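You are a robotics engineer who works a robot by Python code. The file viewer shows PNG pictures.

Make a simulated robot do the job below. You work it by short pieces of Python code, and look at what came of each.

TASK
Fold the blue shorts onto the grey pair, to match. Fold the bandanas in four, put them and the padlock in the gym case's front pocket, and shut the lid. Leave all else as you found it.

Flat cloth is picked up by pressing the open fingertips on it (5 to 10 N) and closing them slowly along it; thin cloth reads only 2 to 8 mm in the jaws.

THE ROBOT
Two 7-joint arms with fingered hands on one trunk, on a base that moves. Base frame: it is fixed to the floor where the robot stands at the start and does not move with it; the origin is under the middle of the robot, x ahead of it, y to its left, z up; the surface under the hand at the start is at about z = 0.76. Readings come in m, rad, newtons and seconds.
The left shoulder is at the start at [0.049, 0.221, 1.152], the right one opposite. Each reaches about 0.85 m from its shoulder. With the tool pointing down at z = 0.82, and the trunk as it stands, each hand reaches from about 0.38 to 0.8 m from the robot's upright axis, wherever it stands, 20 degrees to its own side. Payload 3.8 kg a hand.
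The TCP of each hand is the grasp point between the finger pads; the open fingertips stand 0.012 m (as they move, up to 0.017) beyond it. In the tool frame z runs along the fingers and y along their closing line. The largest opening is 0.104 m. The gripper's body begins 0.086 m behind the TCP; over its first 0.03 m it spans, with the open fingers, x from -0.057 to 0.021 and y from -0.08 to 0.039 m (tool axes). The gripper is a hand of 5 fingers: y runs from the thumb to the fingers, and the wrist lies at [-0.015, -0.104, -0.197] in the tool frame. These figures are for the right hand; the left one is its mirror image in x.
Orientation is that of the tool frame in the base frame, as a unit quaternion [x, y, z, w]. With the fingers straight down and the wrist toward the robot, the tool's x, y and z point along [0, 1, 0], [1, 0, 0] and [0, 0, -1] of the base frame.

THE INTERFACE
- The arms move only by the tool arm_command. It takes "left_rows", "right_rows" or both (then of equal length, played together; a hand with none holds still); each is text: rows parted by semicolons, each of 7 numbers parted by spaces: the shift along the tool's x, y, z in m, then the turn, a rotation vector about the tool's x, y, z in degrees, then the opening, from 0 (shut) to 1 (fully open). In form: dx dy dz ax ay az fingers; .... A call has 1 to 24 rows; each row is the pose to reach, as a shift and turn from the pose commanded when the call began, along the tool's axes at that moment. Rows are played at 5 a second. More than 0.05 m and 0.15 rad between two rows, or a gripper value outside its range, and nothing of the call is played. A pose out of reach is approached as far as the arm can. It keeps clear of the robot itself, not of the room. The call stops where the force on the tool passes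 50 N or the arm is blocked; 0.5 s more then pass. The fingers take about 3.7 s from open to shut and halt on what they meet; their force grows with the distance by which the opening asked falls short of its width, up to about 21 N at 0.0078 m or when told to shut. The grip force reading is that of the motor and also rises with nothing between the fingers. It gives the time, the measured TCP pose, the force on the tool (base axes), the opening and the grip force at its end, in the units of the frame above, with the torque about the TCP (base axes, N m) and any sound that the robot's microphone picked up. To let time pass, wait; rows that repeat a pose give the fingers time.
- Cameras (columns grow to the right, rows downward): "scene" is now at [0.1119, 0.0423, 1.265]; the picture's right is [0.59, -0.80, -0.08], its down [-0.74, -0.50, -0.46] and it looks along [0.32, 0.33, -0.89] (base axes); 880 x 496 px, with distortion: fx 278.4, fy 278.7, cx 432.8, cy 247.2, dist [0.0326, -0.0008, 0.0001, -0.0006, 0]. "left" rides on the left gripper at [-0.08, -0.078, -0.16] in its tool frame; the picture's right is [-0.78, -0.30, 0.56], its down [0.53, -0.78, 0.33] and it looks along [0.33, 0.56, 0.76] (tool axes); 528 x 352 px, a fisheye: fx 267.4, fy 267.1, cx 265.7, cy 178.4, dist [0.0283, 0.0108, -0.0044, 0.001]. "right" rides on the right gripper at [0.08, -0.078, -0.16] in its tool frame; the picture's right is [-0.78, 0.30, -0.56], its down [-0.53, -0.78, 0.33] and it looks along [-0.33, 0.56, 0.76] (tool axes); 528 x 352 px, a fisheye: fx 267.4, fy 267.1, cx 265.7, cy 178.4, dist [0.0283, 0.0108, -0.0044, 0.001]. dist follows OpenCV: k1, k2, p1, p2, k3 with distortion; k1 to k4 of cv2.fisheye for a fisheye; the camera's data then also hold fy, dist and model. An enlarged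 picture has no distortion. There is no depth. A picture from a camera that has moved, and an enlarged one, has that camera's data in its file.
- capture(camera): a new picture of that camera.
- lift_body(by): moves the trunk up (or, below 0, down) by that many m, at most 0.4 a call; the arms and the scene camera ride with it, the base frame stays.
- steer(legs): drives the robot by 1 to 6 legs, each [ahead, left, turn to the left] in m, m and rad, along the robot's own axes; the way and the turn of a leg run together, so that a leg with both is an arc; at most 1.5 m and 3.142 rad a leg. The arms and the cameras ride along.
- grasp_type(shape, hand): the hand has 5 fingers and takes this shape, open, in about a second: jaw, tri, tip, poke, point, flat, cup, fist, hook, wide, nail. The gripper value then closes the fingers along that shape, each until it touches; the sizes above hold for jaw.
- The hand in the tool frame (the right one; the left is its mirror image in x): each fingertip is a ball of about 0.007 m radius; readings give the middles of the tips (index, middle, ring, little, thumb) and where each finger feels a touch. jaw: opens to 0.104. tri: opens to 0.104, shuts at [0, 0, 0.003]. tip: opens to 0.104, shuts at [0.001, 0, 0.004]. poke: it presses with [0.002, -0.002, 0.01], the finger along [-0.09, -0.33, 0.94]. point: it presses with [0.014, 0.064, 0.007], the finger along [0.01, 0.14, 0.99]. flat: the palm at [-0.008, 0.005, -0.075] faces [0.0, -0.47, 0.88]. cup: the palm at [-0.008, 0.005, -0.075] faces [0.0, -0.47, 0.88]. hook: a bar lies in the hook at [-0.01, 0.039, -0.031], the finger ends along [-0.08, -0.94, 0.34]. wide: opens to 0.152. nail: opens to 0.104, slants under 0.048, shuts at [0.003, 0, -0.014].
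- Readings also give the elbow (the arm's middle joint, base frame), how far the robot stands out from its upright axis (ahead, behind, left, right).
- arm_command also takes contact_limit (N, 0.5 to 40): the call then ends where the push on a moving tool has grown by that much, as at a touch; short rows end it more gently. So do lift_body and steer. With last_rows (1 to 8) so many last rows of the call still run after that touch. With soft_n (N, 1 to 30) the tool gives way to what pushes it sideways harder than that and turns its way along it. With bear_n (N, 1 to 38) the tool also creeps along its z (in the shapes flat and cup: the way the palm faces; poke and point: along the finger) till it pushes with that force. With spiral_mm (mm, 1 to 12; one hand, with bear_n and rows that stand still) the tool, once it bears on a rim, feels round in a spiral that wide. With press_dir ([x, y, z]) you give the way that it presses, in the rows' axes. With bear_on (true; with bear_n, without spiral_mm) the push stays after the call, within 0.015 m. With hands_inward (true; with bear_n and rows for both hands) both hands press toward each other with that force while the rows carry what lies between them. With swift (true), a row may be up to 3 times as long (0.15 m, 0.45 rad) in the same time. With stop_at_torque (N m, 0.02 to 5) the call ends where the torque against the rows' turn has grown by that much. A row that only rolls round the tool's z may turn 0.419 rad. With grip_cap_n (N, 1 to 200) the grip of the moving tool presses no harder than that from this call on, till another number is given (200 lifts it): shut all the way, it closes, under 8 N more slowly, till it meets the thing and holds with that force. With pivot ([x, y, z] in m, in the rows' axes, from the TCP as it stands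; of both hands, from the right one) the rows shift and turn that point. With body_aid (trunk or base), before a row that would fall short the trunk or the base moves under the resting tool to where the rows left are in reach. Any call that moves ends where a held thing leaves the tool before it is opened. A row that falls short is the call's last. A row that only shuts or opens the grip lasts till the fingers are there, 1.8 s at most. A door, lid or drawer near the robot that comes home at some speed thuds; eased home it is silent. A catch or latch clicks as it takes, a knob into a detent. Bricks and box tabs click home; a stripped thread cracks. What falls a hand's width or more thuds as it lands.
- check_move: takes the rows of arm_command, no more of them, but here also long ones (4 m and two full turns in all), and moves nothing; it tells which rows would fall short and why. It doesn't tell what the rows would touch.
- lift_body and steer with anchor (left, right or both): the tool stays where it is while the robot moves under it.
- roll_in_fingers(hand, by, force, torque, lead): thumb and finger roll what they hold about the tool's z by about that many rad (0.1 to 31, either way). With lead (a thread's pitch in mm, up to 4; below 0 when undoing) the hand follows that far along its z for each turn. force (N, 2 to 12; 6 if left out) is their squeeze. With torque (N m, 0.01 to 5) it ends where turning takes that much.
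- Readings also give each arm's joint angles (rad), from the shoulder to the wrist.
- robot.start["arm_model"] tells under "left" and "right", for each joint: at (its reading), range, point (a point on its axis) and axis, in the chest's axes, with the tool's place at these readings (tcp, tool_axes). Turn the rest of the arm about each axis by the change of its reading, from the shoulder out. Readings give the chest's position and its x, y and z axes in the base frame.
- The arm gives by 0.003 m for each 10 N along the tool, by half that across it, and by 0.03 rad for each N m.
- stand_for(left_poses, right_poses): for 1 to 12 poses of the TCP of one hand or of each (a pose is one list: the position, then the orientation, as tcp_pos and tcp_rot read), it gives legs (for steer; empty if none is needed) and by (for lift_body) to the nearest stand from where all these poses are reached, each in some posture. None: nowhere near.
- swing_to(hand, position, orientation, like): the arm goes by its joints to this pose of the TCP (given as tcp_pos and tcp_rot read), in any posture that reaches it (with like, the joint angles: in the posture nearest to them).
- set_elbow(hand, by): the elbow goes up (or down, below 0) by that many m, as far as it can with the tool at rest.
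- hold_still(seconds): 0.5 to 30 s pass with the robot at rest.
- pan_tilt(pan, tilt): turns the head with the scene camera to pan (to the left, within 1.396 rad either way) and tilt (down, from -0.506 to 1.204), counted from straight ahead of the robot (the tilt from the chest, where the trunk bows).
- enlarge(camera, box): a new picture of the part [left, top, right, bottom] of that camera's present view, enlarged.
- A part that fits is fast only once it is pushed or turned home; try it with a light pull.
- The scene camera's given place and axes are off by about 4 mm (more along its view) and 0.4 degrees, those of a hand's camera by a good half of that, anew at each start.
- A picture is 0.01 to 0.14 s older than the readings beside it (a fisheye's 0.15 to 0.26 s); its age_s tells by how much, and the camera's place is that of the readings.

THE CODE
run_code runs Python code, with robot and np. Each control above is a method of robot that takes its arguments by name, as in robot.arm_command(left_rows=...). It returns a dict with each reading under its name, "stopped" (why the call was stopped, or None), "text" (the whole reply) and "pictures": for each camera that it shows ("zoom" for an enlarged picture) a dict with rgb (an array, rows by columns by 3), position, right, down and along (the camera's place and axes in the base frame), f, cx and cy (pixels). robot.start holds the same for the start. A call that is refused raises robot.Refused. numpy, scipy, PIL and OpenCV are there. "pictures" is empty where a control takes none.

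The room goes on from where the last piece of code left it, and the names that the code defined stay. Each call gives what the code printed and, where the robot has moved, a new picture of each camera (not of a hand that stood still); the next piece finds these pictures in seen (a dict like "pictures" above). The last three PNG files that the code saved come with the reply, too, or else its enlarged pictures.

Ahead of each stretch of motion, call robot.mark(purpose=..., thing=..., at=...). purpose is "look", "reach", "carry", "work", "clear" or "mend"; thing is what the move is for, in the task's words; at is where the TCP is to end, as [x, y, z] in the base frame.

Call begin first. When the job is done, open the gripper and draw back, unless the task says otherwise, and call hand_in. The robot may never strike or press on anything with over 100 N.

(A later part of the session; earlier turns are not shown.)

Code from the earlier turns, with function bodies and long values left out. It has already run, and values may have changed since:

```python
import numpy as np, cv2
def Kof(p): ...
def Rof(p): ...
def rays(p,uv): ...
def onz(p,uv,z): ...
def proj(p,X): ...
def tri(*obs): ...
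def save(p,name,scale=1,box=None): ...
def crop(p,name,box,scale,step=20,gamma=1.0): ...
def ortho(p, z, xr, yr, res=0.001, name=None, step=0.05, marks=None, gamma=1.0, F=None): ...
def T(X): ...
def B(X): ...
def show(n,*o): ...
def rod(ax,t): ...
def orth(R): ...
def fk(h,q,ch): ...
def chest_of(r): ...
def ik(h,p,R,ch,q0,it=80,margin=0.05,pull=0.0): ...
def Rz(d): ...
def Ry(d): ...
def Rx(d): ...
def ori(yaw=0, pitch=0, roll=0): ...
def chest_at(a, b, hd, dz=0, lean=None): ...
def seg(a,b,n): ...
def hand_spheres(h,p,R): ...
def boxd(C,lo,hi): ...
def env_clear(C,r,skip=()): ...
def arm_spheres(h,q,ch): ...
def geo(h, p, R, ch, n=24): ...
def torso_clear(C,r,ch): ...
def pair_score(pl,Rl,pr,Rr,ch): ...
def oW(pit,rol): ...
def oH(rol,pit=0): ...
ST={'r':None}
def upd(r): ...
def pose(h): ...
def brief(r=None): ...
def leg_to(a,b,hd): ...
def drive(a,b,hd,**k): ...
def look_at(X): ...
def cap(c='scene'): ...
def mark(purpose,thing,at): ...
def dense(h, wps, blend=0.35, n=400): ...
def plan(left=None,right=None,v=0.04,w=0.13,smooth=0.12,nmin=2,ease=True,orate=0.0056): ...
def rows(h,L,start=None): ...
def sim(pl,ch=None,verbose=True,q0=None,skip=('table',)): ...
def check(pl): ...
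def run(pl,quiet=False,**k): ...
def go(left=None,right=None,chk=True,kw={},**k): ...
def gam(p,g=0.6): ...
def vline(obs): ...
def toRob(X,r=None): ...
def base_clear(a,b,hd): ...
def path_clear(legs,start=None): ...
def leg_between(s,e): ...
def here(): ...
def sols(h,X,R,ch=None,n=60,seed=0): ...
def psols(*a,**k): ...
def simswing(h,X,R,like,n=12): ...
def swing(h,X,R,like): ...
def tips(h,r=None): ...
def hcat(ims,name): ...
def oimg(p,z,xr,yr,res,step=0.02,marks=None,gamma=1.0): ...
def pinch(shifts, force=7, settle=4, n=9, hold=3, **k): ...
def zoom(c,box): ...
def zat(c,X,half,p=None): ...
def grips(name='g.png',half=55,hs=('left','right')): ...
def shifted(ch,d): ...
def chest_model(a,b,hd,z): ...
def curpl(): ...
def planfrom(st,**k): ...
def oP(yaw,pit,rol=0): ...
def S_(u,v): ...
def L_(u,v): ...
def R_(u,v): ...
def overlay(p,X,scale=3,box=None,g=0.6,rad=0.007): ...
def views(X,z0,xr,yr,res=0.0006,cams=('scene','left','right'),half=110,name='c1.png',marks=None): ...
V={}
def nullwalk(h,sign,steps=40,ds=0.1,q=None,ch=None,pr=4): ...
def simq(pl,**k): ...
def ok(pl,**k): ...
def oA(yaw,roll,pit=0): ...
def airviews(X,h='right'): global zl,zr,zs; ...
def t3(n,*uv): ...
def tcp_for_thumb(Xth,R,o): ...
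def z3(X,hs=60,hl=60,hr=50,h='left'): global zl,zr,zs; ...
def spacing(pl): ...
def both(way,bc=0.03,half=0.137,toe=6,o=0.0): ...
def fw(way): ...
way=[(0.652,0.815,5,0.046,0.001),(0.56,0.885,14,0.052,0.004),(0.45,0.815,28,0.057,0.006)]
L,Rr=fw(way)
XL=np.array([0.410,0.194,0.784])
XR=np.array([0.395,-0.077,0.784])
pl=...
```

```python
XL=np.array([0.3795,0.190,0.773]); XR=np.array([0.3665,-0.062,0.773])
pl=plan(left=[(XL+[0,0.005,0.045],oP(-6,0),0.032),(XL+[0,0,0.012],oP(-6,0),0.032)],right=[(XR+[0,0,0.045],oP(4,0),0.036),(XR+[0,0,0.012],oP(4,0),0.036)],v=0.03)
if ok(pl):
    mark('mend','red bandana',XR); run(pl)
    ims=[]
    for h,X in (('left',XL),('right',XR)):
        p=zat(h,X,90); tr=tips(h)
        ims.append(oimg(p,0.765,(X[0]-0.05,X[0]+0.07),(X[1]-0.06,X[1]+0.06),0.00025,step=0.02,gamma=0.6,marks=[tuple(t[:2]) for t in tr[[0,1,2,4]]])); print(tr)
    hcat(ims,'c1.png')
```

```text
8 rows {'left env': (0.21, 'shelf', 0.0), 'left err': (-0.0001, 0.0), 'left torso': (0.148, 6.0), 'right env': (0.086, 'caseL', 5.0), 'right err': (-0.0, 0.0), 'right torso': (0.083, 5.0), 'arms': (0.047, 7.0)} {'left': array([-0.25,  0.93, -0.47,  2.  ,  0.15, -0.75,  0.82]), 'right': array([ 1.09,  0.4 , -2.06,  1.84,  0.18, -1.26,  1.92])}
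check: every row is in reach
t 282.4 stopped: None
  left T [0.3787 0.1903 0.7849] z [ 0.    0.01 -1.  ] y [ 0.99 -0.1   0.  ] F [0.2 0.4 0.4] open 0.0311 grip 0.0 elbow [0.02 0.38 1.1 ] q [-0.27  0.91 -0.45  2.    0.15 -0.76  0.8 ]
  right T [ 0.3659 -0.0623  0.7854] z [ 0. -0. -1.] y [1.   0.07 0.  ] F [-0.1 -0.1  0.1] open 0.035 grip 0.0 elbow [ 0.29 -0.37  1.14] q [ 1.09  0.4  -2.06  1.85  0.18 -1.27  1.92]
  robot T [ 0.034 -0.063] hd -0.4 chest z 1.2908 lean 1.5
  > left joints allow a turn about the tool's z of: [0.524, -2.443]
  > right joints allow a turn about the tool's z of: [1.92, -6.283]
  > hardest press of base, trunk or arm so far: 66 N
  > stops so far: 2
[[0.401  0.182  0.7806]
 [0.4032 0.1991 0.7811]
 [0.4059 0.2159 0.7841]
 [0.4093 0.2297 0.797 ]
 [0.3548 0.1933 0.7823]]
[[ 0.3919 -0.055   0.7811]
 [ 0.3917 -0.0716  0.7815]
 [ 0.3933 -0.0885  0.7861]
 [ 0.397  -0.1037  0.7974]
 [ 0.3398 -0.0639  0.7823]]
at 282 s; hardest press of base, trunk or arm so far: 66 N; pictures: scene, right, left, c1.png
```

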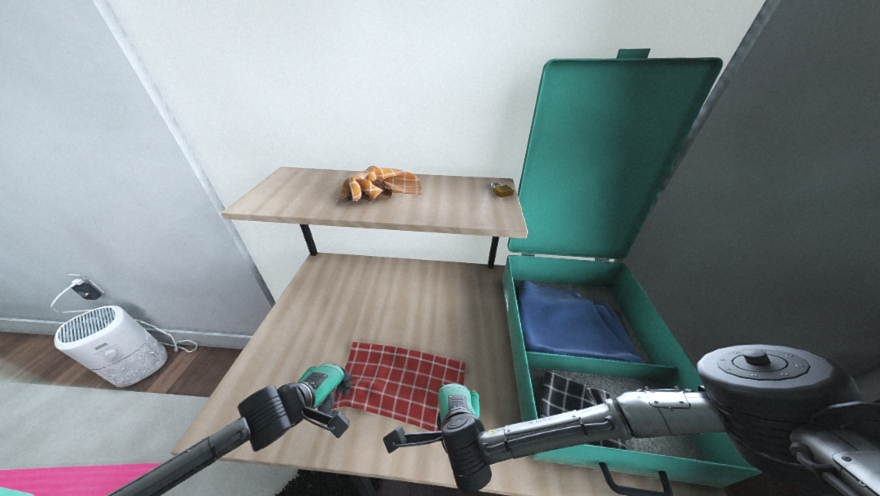

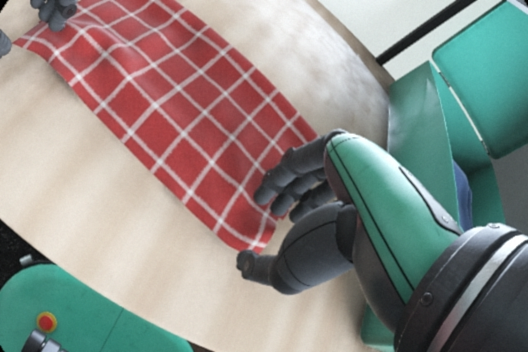

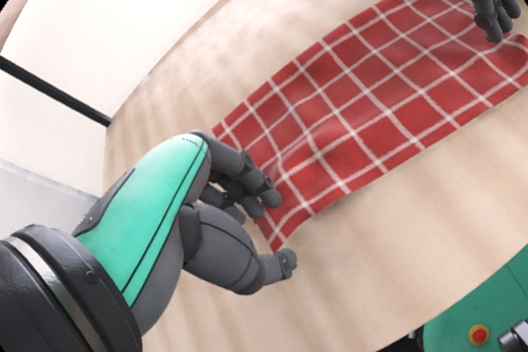

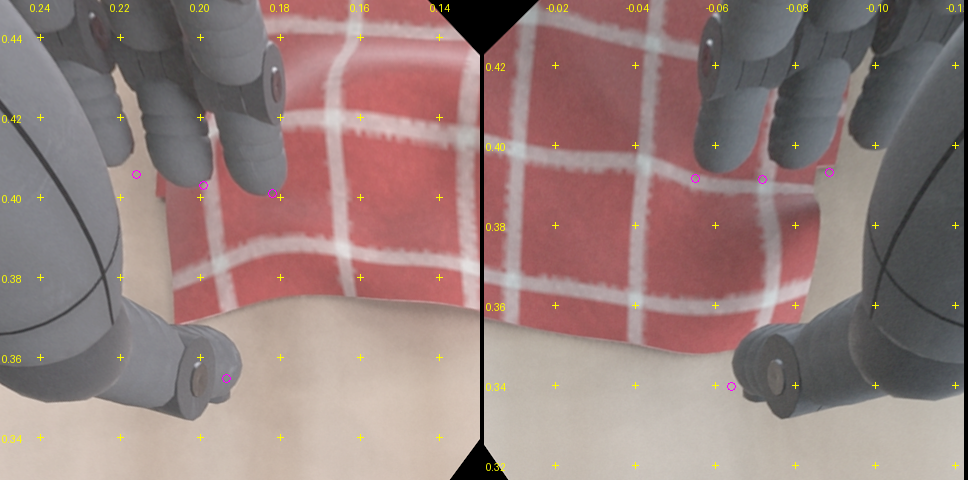

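```python
pl=plan(left=[([0.3755,0.190,0.7725],oP(-6,0),0.032)],right=[([0.362,-0.063,0.7725],oP(4,0),0.036)],v=0.01)
mark('mend','red bandana',[0.378,-0.063,0.77]); run(pl,quiet=True)
pinch({'left':[0.013,-0.001,0],'right':[0.015,0.001,0]},force=5,settle=3,n=8,hold=2)
grips(half=65)
```

```text
t 286.6 stopped: None
  left T [0.3886 0.1882 0.7731] z [ 0. -0. -1.] y [ 0.99 -0.1   0.  ] F [-0.8  0.3  6.5] open 0.0 grip 18.5 elbow [0.03 0.38 1.09] q [-0.23  0.87 -0.47  1.94  0.16 -0.73  0.77]
  right T [ 0.3767 -0.0615  0.7715] z [ 0.  0. -1.] y [1.   0.07 0.  ] F [-1.3 -0.7  6.9] open 0.006 grip 21.2 elbow [ 0.29 -0.36  1.14] q [ 1.08  0.38 -2.07  1.78  0.18 -1.22  1.92]
  robot T [ 0.034 -0.063] hd -0.4 chest z 1.2907 lean 1.4
  > left_touch: [-, -, -, -, [-0.0027, -0.0059, 0.0086]]
  > left joints allow a turn about the tool's z of: [0.524, -2.793]
  > right joints allow a turn about the tool's z of: [2.094, -6.283]
  > hardest press of base, trunk or arm so far: 66 N
  > stops so far: 2
at 287 s; hardest press of base, trunk or arm so far: 66 N; pictures: scene, right, left, g.png
```

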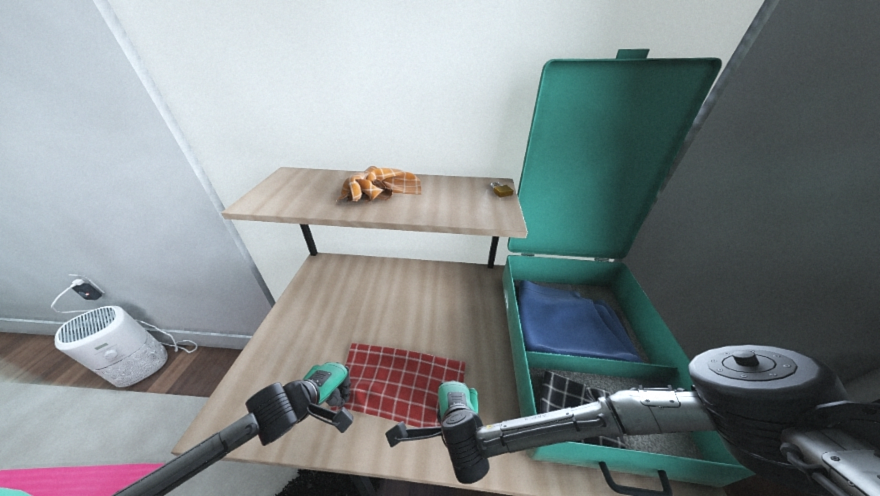

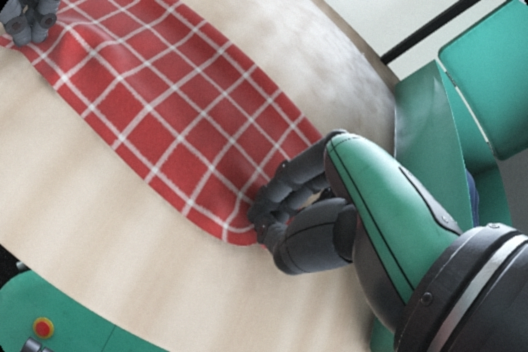

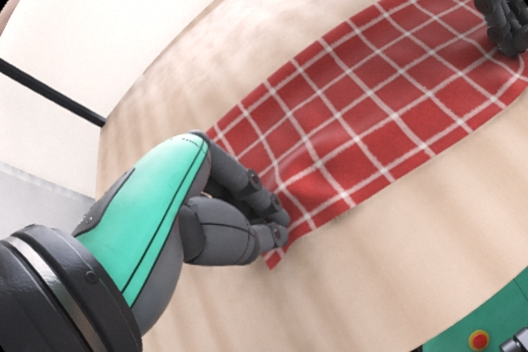

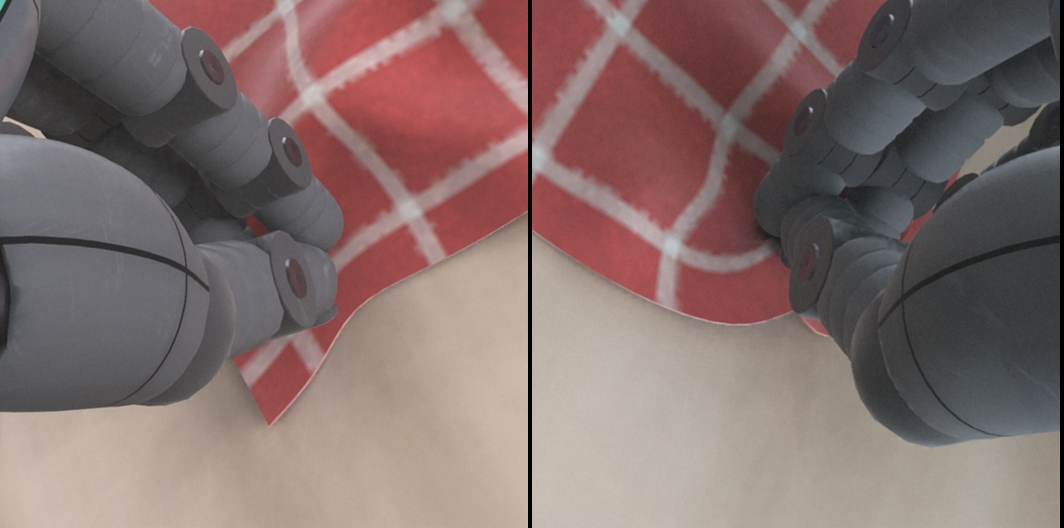

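```python
for h in ('left','right'):
    p,R=pose(h); print(h,((B(tips(h))-p)@R).round(4).tolist(), ST['r'].get(h+'_touch'))
a=zat('left',T(pose('right')[0]),40); b=zat('right',T(pose('left')[0]),45); c=zat('right',T(pose('right')[0]),40)
hcat([gam(a,0.6),gam(b,0.6),gam(c,0.6)],'c1.png')
views([0.47,0.05,0.77],0.766,(0.32,0.58),(-0.14,0.26),res=0.0007,half=120,name='c2.png')
```

```text
left [[-0.0074, 0.0043, 0.0054], [0.0108, 0.0011, 0.0044], [0.0274, -0.0001, 0.0009], [0.043, 0.002, -0.0118], [0.0002, -0.0049, 0.004]] [None, None, None, None, [-0.0027, -0.0059, 0.0086]]
right [[0.0057, 0.0075, 0.0029], [-0.0107, 0.0065, 0.0022], [-0.029, 0.0061, 0.001], [-0.0425, 0.0078, -0.0123], [0.0, 0.0035, -0.0028]] None
at 287 s; hardest press of base, trunk or arm so far: 66 N; pictures: c1.png, c2.png
```

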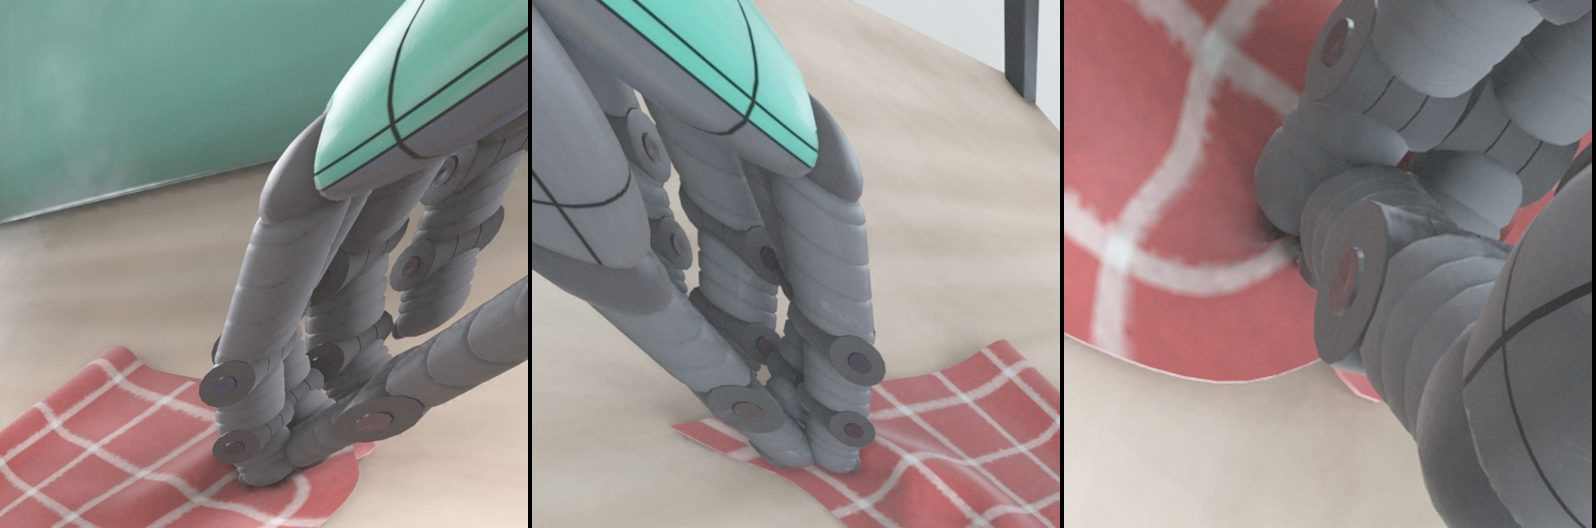

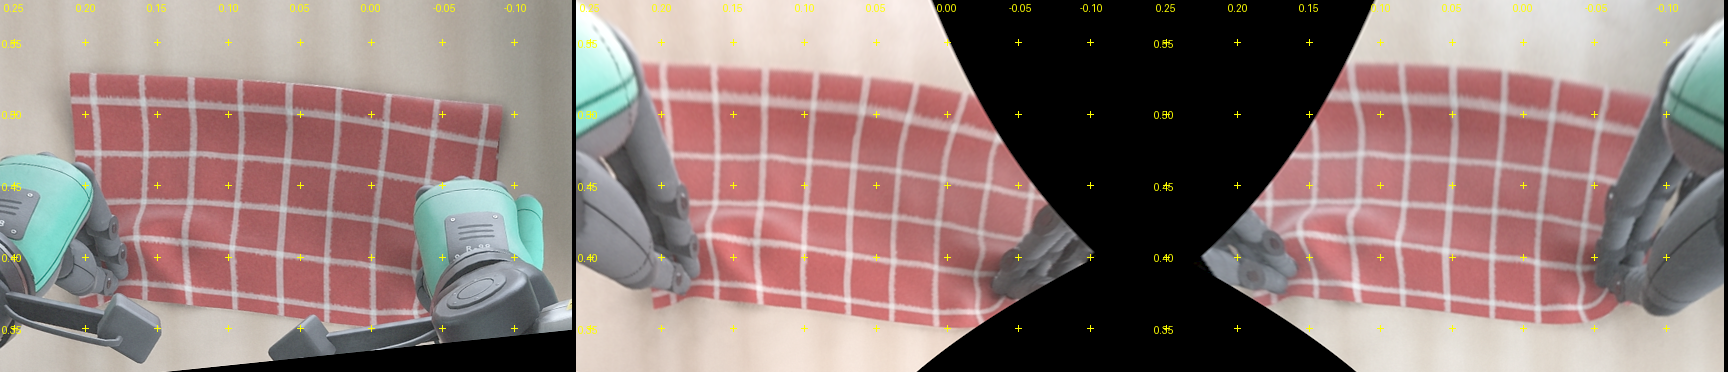

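```python
pL=T(pose('left')[0]); pR=T(pose('right')[0])
XL=np.array([0.379,0.163,0.792]); XR=np.array([0.366,-0.040,0.792])
pl=plan(left=[(pL+[-0.004,0,0.008],oP(-8,0),0.012),(pL+[-0.004,-0.005,0.028],oP(-30,0),0.025),(XL,oP(-92,-4),0.05)],
        right=[(pR+[-0.004,0,0.008],oP(6,0),0.016),(pR+[-0.004,0.005,0.028],oP(28,0),0.028),(XR,oP(86,-4),0.05)],v=0.03,w=0.14)
if ok(pl):
    mark('mend','red bandana',XR); run(pl)
    ims=[]
    for h,X in (('left',XL),('right',XR)):
        p=zat(h,X-[0,0,0.02],110); tr=tips(h)
        ims.append(oimg(p,0.765,(X[0]-0.05,X[0]+0.07),(X[1]-0.07,X[1]+0.07),0.00025,step=0.02,gamma=0.6,marks=[tuple(t[:2]) for t in tr[[0,1,2,4]]])); print(tr)
    hcat(ims,'c1.png')
```

```text
16 rows {'left env': (0.172, 'shelf', 15.0), 'left err': (-0.0002, 3.0), 'left torso': (0.146, 5.0), 'right env': (0.064, 'caseL', 11.0), 'right err': (-0.0002, 15.0), 'right torso': (0.092, 3.0), 'arms': (0.046, 0.0)} {'left': array([ 0.49,  0.99, -1.02,  1.56,  1.74, -1.  , -1.41]), 'right': array([ 1.56,  0.22, -2.52,  1.61,  0.09,  0.09,  1.37])}
  POSTURE WARNING right [ 1.56  0.22 -2.52  1.61  0.09  0.09  1.37]
at 287 s; hardest press of base, trunk or arm so far: 66 N; pictures: none, as the robot has not moved
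```

```python
nullwalk('right',1,steps=32,pr=3)
print('---')
for X,R in (([0.366,-0.040,0.83],oP(86,-4)),):
    q1=simswing('right',X,R,[0.45,0.75,-1.0,1.7,1.6,-0.9,-1.2])
    q1=simswing('right',X,R,[1.2,0.7,-1.7,1.7,1.3,-0.4,0.0])
for yaw in (60,70,80):
    pl=plan(right=[(pR+[-0.004,0,0.008],oP(6,0),0.016),(pR+[-0.004,0.005,0.028],oP(28,0),0.028),(XR,oP(yaw,-4),0.05)],v=0.03,w=0.14); sim(pl)
```

```text
[ 1.13  0.35 -2.12  1.77  0.21 -1.21  1.97] [ 0.29 -0.36  1.15] 0.0
[ 1.27  0.25 -2.29  1.77  0.29 -1.17  2.13] [ 0.32 -0.33  1.18] 0.0
[ 1.4   0.13 -2.44  1.77  0.37 -1.12  2.3 ] [ 0.33 -0.3   1.21] 0.0
[ 1.5  -0.01 -2.57  1.77  0.43 -1.06  2.46] [ 0.34 -0.26  1.24] 0.0
[ 1.5  -0.01 -2.57  1.77  0.43 -1.06  2.46] [ 0.34 -0.26  1.24] 0.0
[ 1.5  -0.01 -2.57  1.77  0.43 -1.06  2.46] [ 0.34 -0.26  1.24] 0.0
[ 1.5  -0.01 -2.57  1.77  0.43 -1.06  2.46] [ 0.34 -0.26  1.24] 0.0
[ 1.5  -0.01 -2.57  1.77  0.43 -1.06  2.46] [ 0.34 -0.26  1.24] 0.0
[ 1.5  -0.01 -2.57  1.77  0.43 -1.06  2.46] [ 0.34 -0.26  1.24] 0.0
[ 1.5  -0.01 -2.57  1.77  0.43 -1.06  2.46] [ 0.34 -0.26  1.24] 0.0
[ 1.5  -0.01 -2.57  1.77  0.43 -1.06  2.46] [ 0.34 -0.26  1.24] 0.0
---
goal [ 0.61  0.56 -1.18  1.72  1.15 -0.96 -0.6 ] 0.0
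   [ 0.38 -0.06  0.77] elbow [ 0.29 -0.37  1.14] 0.017 table 0.093 0.045
   [ 0.36 -0.06  0.77] elbow [ 0.28 -0.37  1.13] 0.015 table 0.098 0.042
   [ 0.35 -0.06  0.77] elbow [ 0.27 -0.37  1.12] 0.014 table 0.099 0.042
   [ 0.34 -0.05  0.77] elbow [ 0.27 -0.38  1.12] 0.015 table 0.1 0.046
   [ 0.34 -0.05  0.78] elbow [ 0.26 -0.38  1.11] 0.017 table 0.1 0.054
   [ 0.33 -0.05  0.78] elbow [ 0.25 -0.38  1.1 ] 0.021 table 0.102 0.065
   [ 0.33 -0.05  0.79] elbow [ 0.24 -0.39  1.1 ] 0.027 table 0.103 0.079
   [ 0.33 -0.04  0.8 ] elbow [ 0.24 -0.39  1.09] 0.034 table 0.104 0.096
   [ 0.34 -0.04  0.8 ] elbow [ 0.23 -0.4   1.09] 0.042 table 0.106 0.101
   [ 0.34 -0.04  0.81] elbow [ 0.22 -0.4   1.08] 0.051 table 0.108 0.1
   [ 0.35 -0.04  0.82] elbow [ 0.21 -0.41  1.08] 0.062 table 0.11 0.102
   [ 0.37 -0.04  0.83] elbow [ 0.2  -0.41  1.08] 0.074 table 0.113 0.108
goal [ 1.19  0.58 -1.88  1.72  1.47 -0.53 -0.44] 0.0002
   [ 0.38 -0.06  0.77] elbow [ 0.29 -0.37  1.14] 0.017 table 0.093 0.045
   [ 0.36 -0.07  0.76] elbow [ 0.29 -0.37  1.14] 0.01 table 0.1 0.052
   [ 0.35 -0.08  0.76] elbow [ 0.29 -0.37  1.15] 0.005 table 0.103 0.061
   [ 0.35 -0.08  0.76] elbow [ 0.29 -0.38  1.15] 0.003 table 0.106 0.071
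   [ 0.34 -0.08  0.76] elbow [ 0.29 -0.38  1.15] 0.004 table 0.108 0.083
   [ 0.33 -0.08  0.77] elbow [ 0.29 -0.39  1.16] 0.007 table 0.111 0.095
   [ 0.33 -0.08  0.78] elbow [ 0.29 -0.39  1.16] 0.013 table 0.114 0.109
   [ 0.33 -0.07  0.78] elbow [ 0.29 -0.4   1.16] 0.021 table 0.116 0.124
   [ 0.33 -0.07  0.79] elbow [ 0.28 -0.4   1.17] 0.031 table 0.119 0.125
   [ 0.34 -0.06  0.8 ] elbow [ 0.28 -0.41  1.17] 0.043 table 0.121 0.117
   [ 0.35 -0.05  0.82] elbow [ 0.28 -0.41  1.17] 0.058 table 0.124 0.111
   [ 0.37 -0.04  0.83] elbow [ 0.28 -0.42  1.18] 0.074 table 0.126 0.108
12 rows {'right env': (0.071, 'caseL', 9.0), 'right err': (-0.0001, 3.0), 'right torso': (0.092, 3.0), 'arms': (0.046, 0.0)} {'right': array([ 1.45,  0.37, -2.35,  1.76,  0.33, -0.36,  1.32])}
14 rows {'right env': (0.068, 'caseL', 10.0), 'right err': (-0.0001, 3.0), 'right torso': (0.092, 3.0), 'arms': (0.046, 0.0)} {'right': array([ 1.51,  0.31, -2.43,  1.71,  0.33, -0.18,  1.26])}
15 rows {'right env': (0.065, 'caseL', 11.0), 'right err': (-0.0001, 3.0), 'right torso': (0.092, 3.0), 'arms': (0.046, 0.0)} {'right': array([ 1.56,  0.25, -2.5 ,  1.65,  0.3 , -0.01,  1.23])}
at 287 s; hardest press of base, trunk or arm so far: 66 N; pictures: none, as the robot has not moved
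```

```python
pl=plan(left=[(pL+[-0.004,0,0.008],oP(-8,0),0.012),(pL+[-0.004,-0.005,0.028],oP(-30,0),0.025)],
        right=[(pR+[-0.004,0,0.008],oP(6,0),0.016),(pR+[-0.004,0.005,0.028],oP(28,0),0.028)],v=0.03,w=0.12)
if ok(pl):
    mark('mend','red bandana',XR); run(pl,quiet=True)
    nullwalk('right',-1,steps=26,pr=3)
```

```text
9 rows {'left env': (0.259, 'shelf', 8.0), 'left err': (-0.0001, 3.0), 'left torso': (0.146, 5.0), 'right env': (0.079, 'caseL', 7.0), 'right err': (-0.0001, 3.0), 'right torso': (0.092, 3.0), 'arms': (0.046, 0.0)} {'left': array([-0.03,  1.14, -0.68,  1.96,  0.61, -0.52,  0.33]), 'right': array([ 1.25,  0.47, -2.16,  1.89,  0.18, -0.93,  1.66])}
check: every row is in reach
[ 1.19  0.49 -2.1   1.89  0.17 -0.95  1.61] [ 0.29 -0.4   1.17] 0.0
[ 1.03  0.56 -1.93  1.89  0.15 -0.97  1.44] [ 0.26 -0.41  1.14] 0.0
[ 0.86  0.6  -1.74  1.89  0.13 -0.99  1.28] [ 0.24 -0.42  1.11] 0.0
[ 0.69  0.61 -1.56  1.89  0.1  -1.    1.13] [ 0.21 -0.42  1.09] 0.0
[ 0.52  0.6  -1.37  1.89  0.08 -1.01  0.98] [ 0.18 -0.42  1.07] 0.0
[ 0.35  0.55 -1.19  1.89  0.05 -1.02  0.82] [ 0.14 -0.41  1.04] 0.0
[ 0.19  0.48 -1.01  1.89  0.01 -1.02  0.65] [ 0.11 -0.39  1.03] 0.0
[ 0.04  0.38 -0.85  1.89 -0.02 -1.02  0.48] [ 0.07 -0.37  1.01] 0.0
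[-0.08  0.26 -0.7   1.89 -0.05 -1.02  0.29] [ 0.04 -0.34  1.  ] 0.0
at 289 s; hardest press of base, trunk or arm so far: 66 N; pictures: scene, right, left
```

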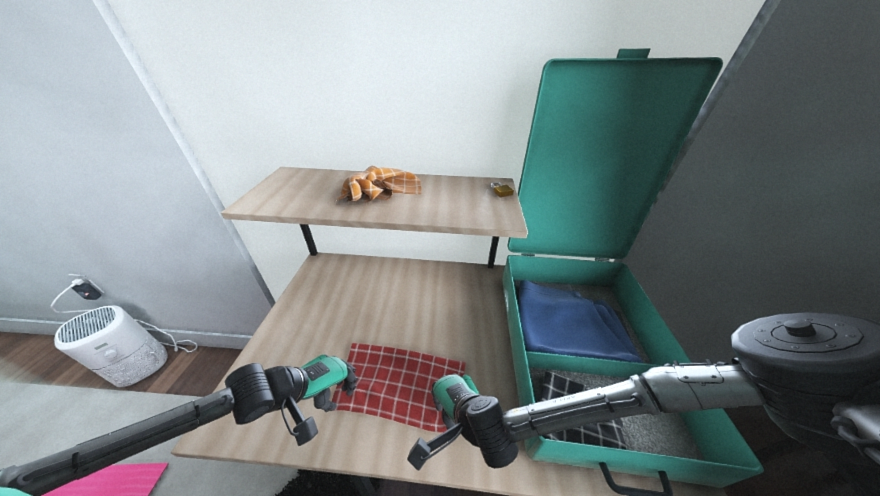

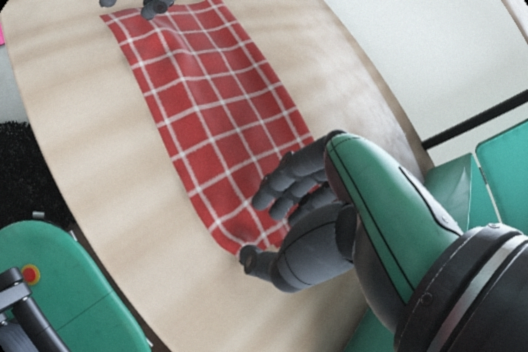

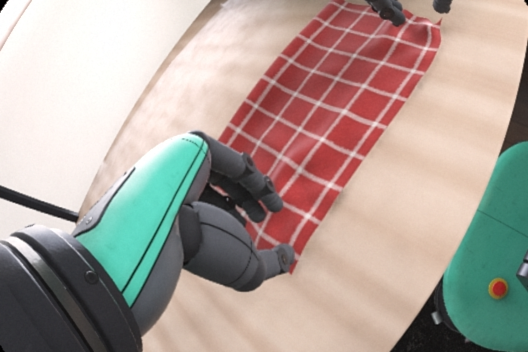

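```python
upd(robot.set_elbow(hand='right',by=-0.13)); brief()
XL=np.array([0.378,0.163,0.792]); XR=np.array([0.366,-0.040,0.792])
pl=plan(left=[(XL,oP(-92,-3),0.05)],right=[(XR,oP(86,-3),0.05)],v=0.03,w=0.14)
if ok(pl):
    run(pl)
    ims=[]
    for h,X in (('left',XL),('right',XR)):
        p=zat(h,X-[0,0,0.02],110); tr=tips(h)
        ims.append(oimg(p,0.765,(X[0]-0.05,X[0]+0.07),(X[1]-0.07,X[1]+0.07),0.00025,step=0.02,gamma=0.6,marks=[tuple(t[:2]) for t in tr[[0,1,2,4]]])); print(tr)
    hcat(ims,'c1.png')
```

```text
t 290.6 stopped: None
  left T [0.3844 0.1844 0.798 ] z [-0.  0. -1.] y [ 0.87 -0.5  -0.  ] F [ 0.3  0.2 -0.3] open 0.023 grip 0.2 elbow [0.07 0.42 1.15] q [-0.03  1.14 -0.68  1.96  0.61 -0.52  0.34]
  right T [ 0.3729 -0.0574  0.7966] z [-0.01 -0.01 -1.  ] y [ 0.88  0.47 -0.01] F [-0.2 -0.1 -0.1] open 0.0276 grip 0.0 elbow [ 0.16 -0.42  1.06] q [ 0.44  0.58 -1.28  1.89  0.07 -1.02  0.9 ]
  robot T [ 0.034 -0.063] hd -0.4 chest z 1.2904 lean 1.5
  > hardest press of base, trunk or arm so far: 66 N
  > stops so far: 2
11 rows {'left env': (0.176, 'shelf', 10.0), 'left err': (-0.0001, 0.0), 'left torso': (0.146, 0.0), 'right env': (0.064, 'caseL', 6.0), 'right err': (-0.0001, 10.0), 'right torso': (0.084, 0.0), 'arms': (0.114, 10.0)} {'left': array([ 0.48,  1.01, -1.01,  1.58,  1.73, -0.98, -1.41]), 'right': array([ 0.95,  0.57, -1.68,  1.63,  1.35, -0.6 , -0.53])}
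check: every row is in reach
t 293.2 stopped: None
  left T [0.3784 0.1628 0.7923] z [-0.05 -0.   -1.  ] y [-0.04 -1.    0.  ] F [0.1 0.1 0.1] open 0.0481 grip 0.0 elbow [0.14 0.39 1.13] q [ 0.45  0.99 -0.97  1.58  1.71 -1.   -1.41]
  right T [ 0.3668 -0.0397  0.7925] z [-0.05  0.   -1.  ] y [ 0.07  1.   -0.  ] F [-0.2 -0.  -0.4] open 0.0481 grip 0.0 elbow [ 0.25 -0.41  1.13] q [ 0.94  0.57 -1.67  1.62  1.34 -0.61 -0.53]
  robot T [ 0.034 -0.063] hd -0.4 chest z 1.2912 lean 1.5
  > left joints allow a turn about the tool's z of: [2.269, -0.698]
  > right joints allow a turn about the tool's z of: [2.793, -2.618]
  > hardest press of base, trunk or arm so far: 66 N
  > stops so far: 2
[[0.3707 0.1322 0.7887]
 [0.3872 0.1304 0.7886]
 [0.4055 0.1297 0.7916]
 [0.4205 0.1273 0.8018]
 [0.3792 0.1945 0.7891]]
[[ 0.363  -0.008   0.7889]
 [ 0.3791 -0.0078  0.7875]
 [ 0.3971 -0.0097  0.7901]
 [ 0.4121 -0.0089  0.802 ]
 [ 0.3649 -0.0711  0.7891]]
at 293 s; hardest press of base, trunk or arm so far: 66 N; pictures: scene, right, left, c1.png
```

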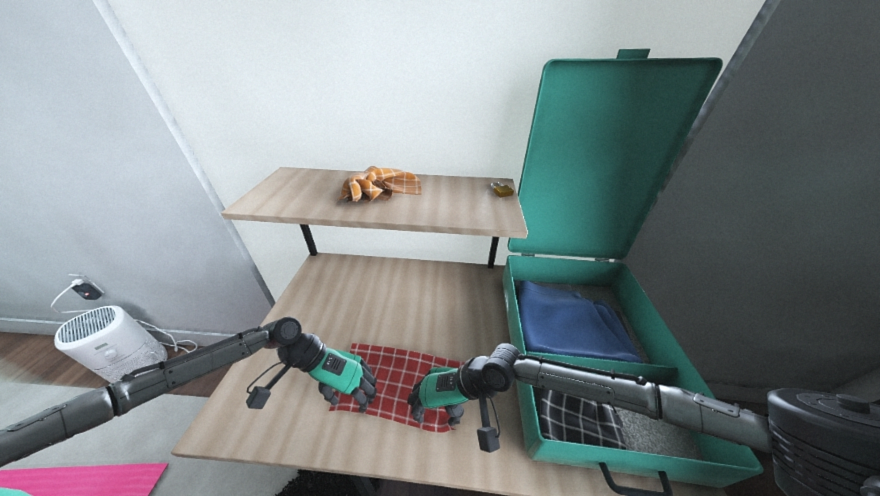

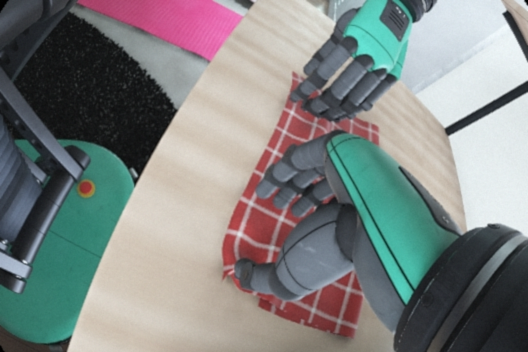

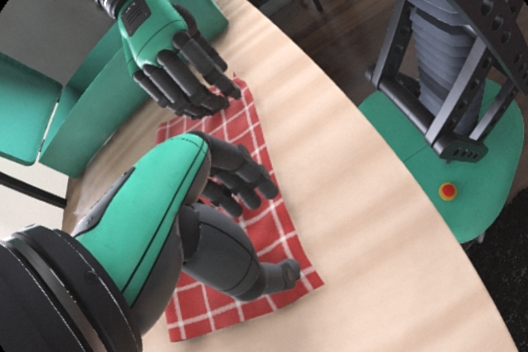

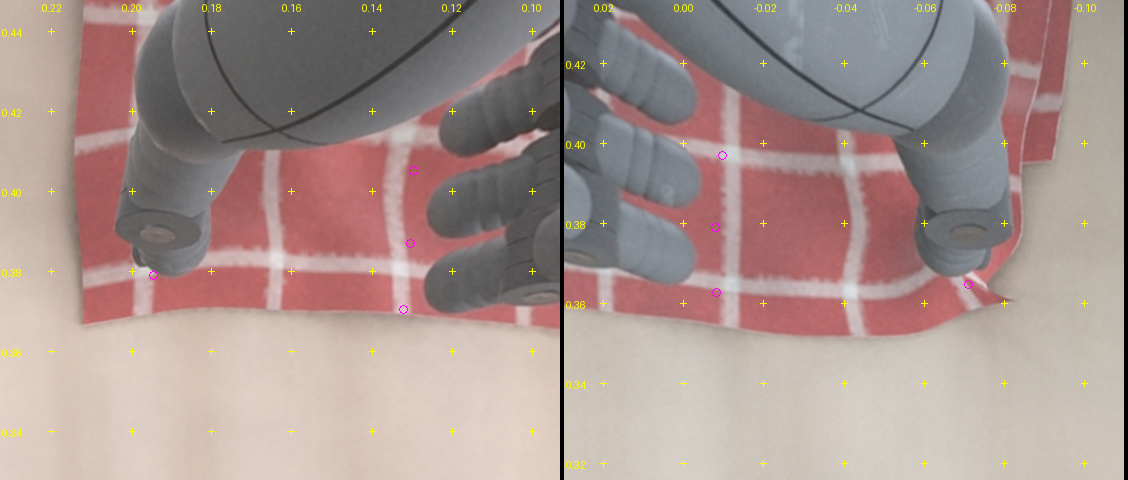

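```python
pl=plan(left=[([0.383,0.169,0.773],oP(-92,-2),0.05)],right=[([0.374,-0.041,0.773],oP(86,-2),0.05)],v=0.012)
mark('mend','red bandana',[0.374,-0.018,0.771]); run(pl,quiet=True)
pinch({'left':[-0.001,-0.021,0],'right':[0.001,0.021,0]},force=7,settle=4,n=11,hold=2)
for h in ('left','right'):
    p,R=pose(h); print(h,((B(tips(h))-p)@R).round(4).tolist(), ST['r'].get(h+'_touch'))
grips(half=70)
```

```text
t 298.1 stopped: None
  left T [0.3827 0.1477 0.7737] z [-0.03 -0.   -1.  ] y [-0.04 -1.    0.  ] F [1.7 1.5 8.4] open 0.0044 grip 20.5 elbow [0.14 0.38 1.12] q [ 0.44  0.93 -0.98  1.53  1.67 -0.96 -1.42]
  right T [ 0.3743 -0.0187  0.7716] z [-0.03  0.01 -1.  ] y [0.07 1.   0.01] F [-0.9 -0.5  7.3] open 0.0067 grip 21.1 elbow [ 0.26 -0.39  1.11] q [ 0.9   0.48 -1.66  1.5   1.34 -0.58 -0.58]
  robot T [ 0.034 -0.063] hd -0.4 chest z 1.2911 lean 1.4
  > left joints allow a turn about the tool's z of: [2.269, -3.84]
  > right joints allow a turn about the tool's z of: [2.443, -1.92]
  > hardest press of base, trunk or arm so far: 66 N
  > stops so far: 2
left [[-0.0048, 0.0071, 0.0039], [0.0111, 0.006, 0.0023], [0.0277, 0.0041, 0.0001], [0.0433, 0.0065, -0.0118], [-0.0, 0.0004, -0.0007]] None
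right [[0.0052, 0.0086, 0.0031], [-0.0108, 0.0092, 0.0035], [-0.027, 0.0054, 0.0005], [-0.0427, 0.0069, -0.0123], [0.0011, -0.0038, -0.0006]] None
at 298 s; hardest press of base, trunk or arm so far: 66 N; pictures: scene, right, left, g.png
```

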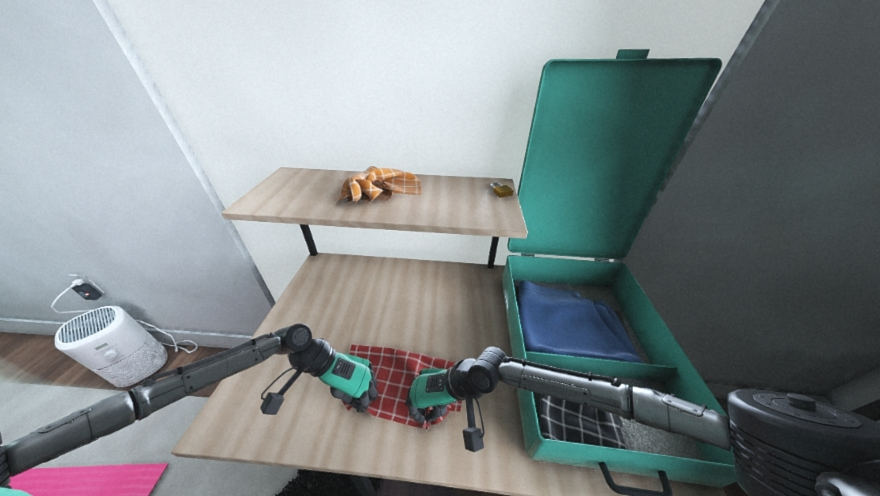

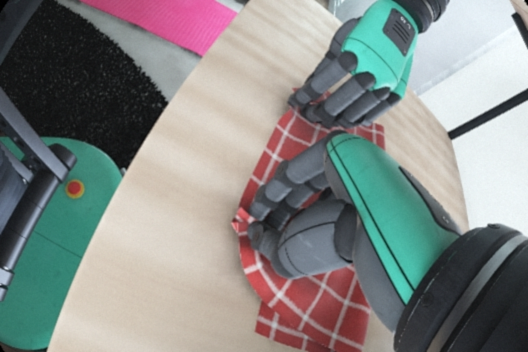

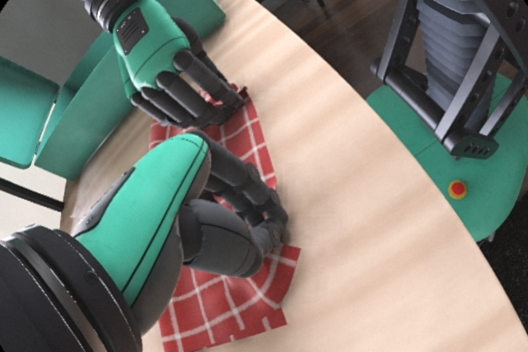

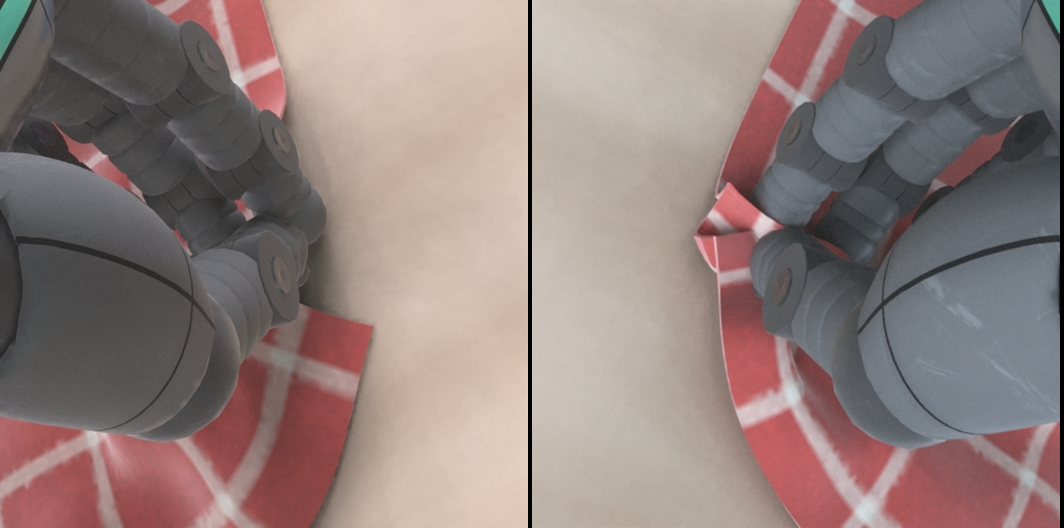

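```python
pL=T(pose('left')[0]); pR=T(pose('right')[0])
pl=plan(left=[(pL+[0.004,0,0.02],oP(-92,-2),0.0),([0.425,0.146,0.84],oP(-92,-6),0.0)],right=[(pR+[0.004,0,0.02],oP(86,-2),0.0),([0.417,-0.018,0.84],oP(86,-6),0.0)],v=0.02)
if ok(pl):
    mark('mend','red bandana',[0.417,-0.018,0.84]); run(pl)
    views([0.47,0.05,0.77],0.766,(0.32,0.58),(-0.14,0.26),res=0.0007,half=120,name='c2.png')
    hcat([gam(V['scene'],0.7)],'c1.png'); grips(half=90)
```

```text
6 rows {'left env': (0.107, 'shelf', 5.0), 'left err': (-0.0, 0.0), 'left torso': (0.161, 4.0), 'right env': (0.067, 'caseL', 0.0), 'right err': (-0.0001, 5.0), 'right torso': (0.106, 0.0), 'arms': (0.075, 5.0)} {'left': array([ 0.61,  0.9 , -0.96,  1.5 ,  1.7 , -1.18, -1.31]), 'right': array([ 1.03,  0.47, -1.57,  1.49,  1.54, -0.77, -0.63])}
check: every row is in reach
t 299.7 stopped: None
  left T [0.4246 0.1462 0.8364] z [-0.11  0.   -0.99] y [-0.04 -1.    0.  ] F [ 0.4  0.2 -0.1] open 0.0014 grip 20.7 elbow [0.18 0.37 1.13] q [ 0.6   0.89 -0.95  1.49  1.69 -1.18 -1.31]
  right T [ 0.4176 -0.0182  0.8362] z [-0.11 -0.01 -0.99] y [ 0.07  1.   -0.01] F [-0.4  0.1 -0.1] open 0.0053 grip 21.0 elbow [ 0.28 -0.38  1.14] q [ 1.01  0.46 -1.56  1.48  1.53 -0.78 -0.63]
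  robot T [ 0.034 -0.063] hd -0.4 chest z 1.291 lean 1.5
  > left joints allow a turn about the tool's z of: [2.094, -2.967]
  > right joints allow a turn about the tool's z of: [3.316, -1.571]
  > hardest press of base, trunk or arm so far: 66 N
  > stops so far: 2
at 300 s; hardest press of base, trunk or arm so far: 66 N; pictures: scene, right, left, c2.png, c1.png, g.png
```

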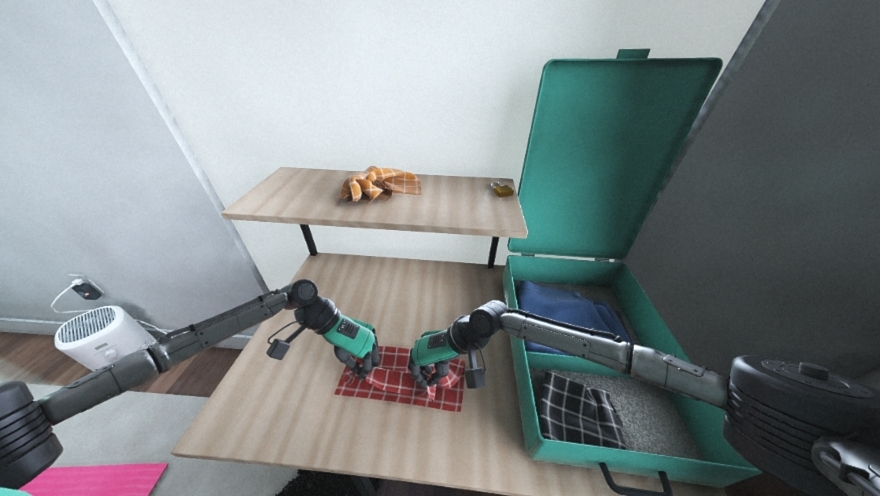

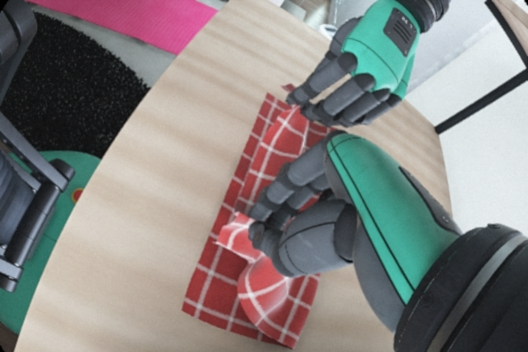

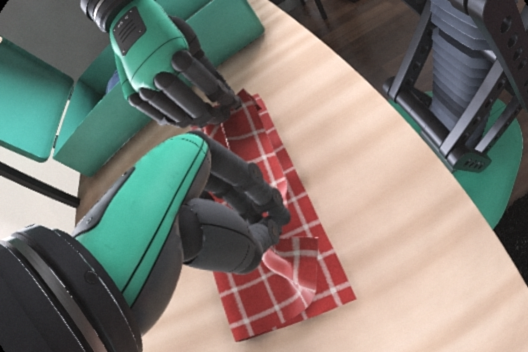

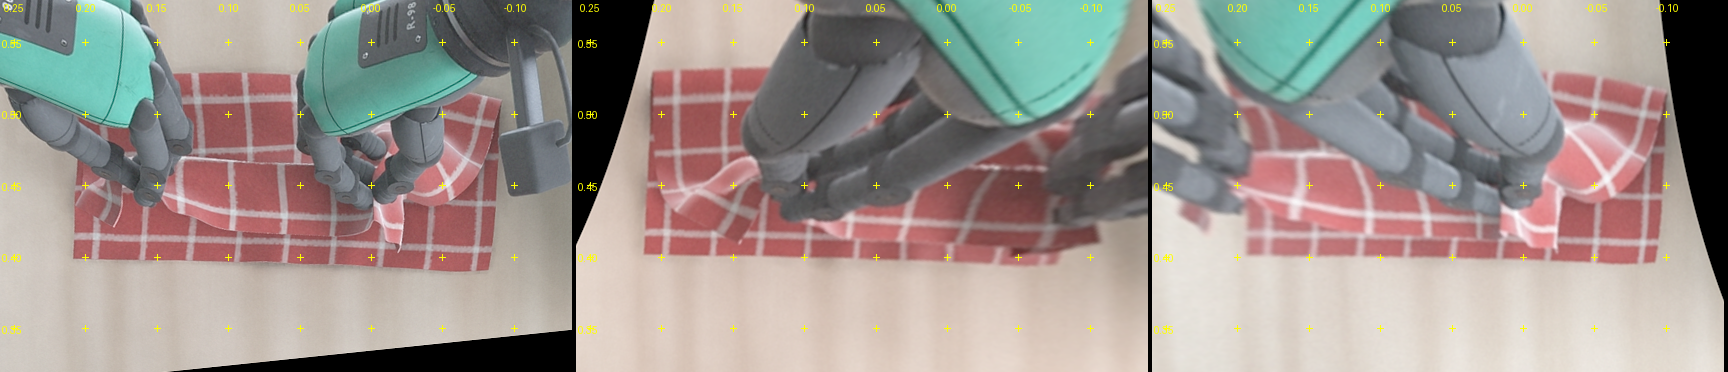

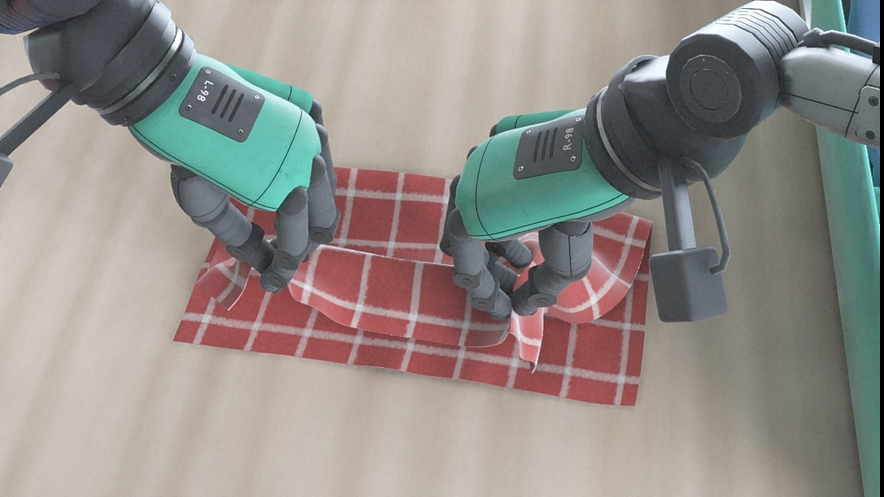

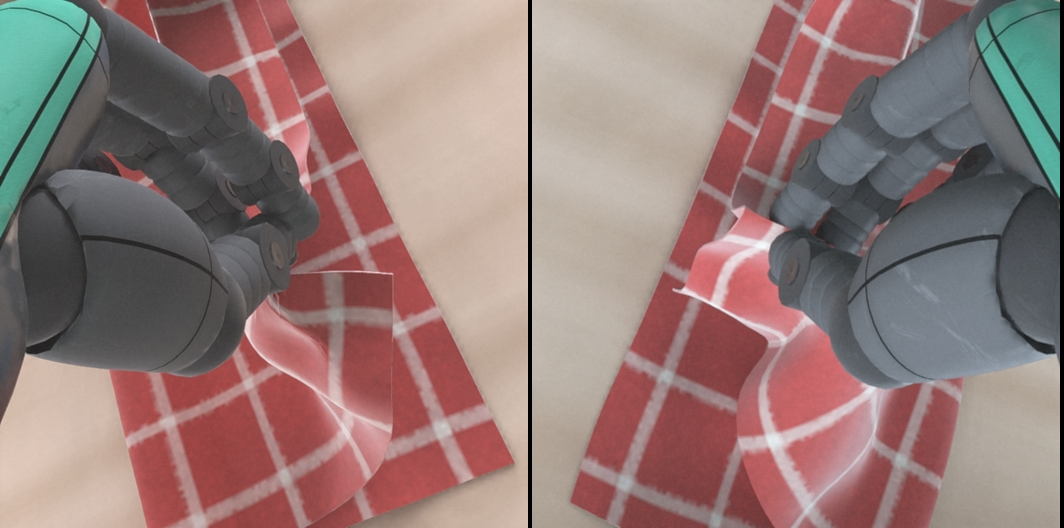

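```python
way=[(0.50,0.872,4),(0.565,0.85,10),(0.555,0.825,8),(0.49,0.812,0),(0.44,0.80,-4)]
pl=plan(left=[([a,0.146,z],oP(-92,p),0.0) for a,z,p in way],right=[([a,-0.018,z],oP(86,p),0.0) for a,z,p in way],v=0.022)
if ok(pl):
    mark('mend','red bandana',[0.44,-0.018,0.80]); run(pl)
    views([0.47,0.05,0.77],0.766,(0.34,0.60),(-0.14,0.26),res=0.0007,half=120,name='c2.png')
    hcat([gam(V['scene'],0.7)],'c1.png'); grips(half=100)
```

```text
17 rows {'left env': (0.028, 'shelf', 8.0), 'left err': (-0.0001, 1.0), 'left torso': (0.128, 9.0), 'right env': (0.039, 'shelf', 8.0), 'right err': (-0.0001, 1.0), 'right torso': (0.079, 9.0), 'arms': (0.074, 0.0)} {'left': array([ 0.59,  0.8 , -0.95,  1.35,  1.67, -1.14, -1.42]), 'right': array([ 0.96,  0.39, -1.54,  1.3 ,  1.56, -0.74, -0.79])}
check: every row is in reach
t 303.7 stopped: None
  left T [0.4391 0.1458 0.7997] z [-0.07 -0.   -1.  ] y [-0.04 -1.    0.  ] F [ 0.5  0.4 -0.1] open 0.0012 grip 21.2 elbow [0.18 0.35 1.11] q [ 0.59  0.8  -0.95  1.35  1.67 -1.14 -1.41]
  right T [ 0.4389 -0.0185  0.8   ] z [-0.07  0.   -1.  ] y [ 0.07  1.   -0.  ] F [-0.3  0.2 -0.3] open 0.0053 grip 21.5 elbow [ 0.27 -0.37  1.12] q [ 0.95  0.39 -1.54  1.31  1.56 -0.74 -0.79]
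  robot T [ 0.034 -0.063] hd -0.4 chest z 1.2904 lean 1.5
  > left joints allow a turn about the tool's z of: [1.92, -3.665]
  > right joints allow a turn about the tool's z of: [2.793, -1.047]
  > hardest press of base, trunk or arm so far: 66 N
  > stops so far: 2
at 304 s; hardest press of base, trunk or arm so far: 66 N; pictures: scene, right, left, c2.png, c1.png, g.png
```

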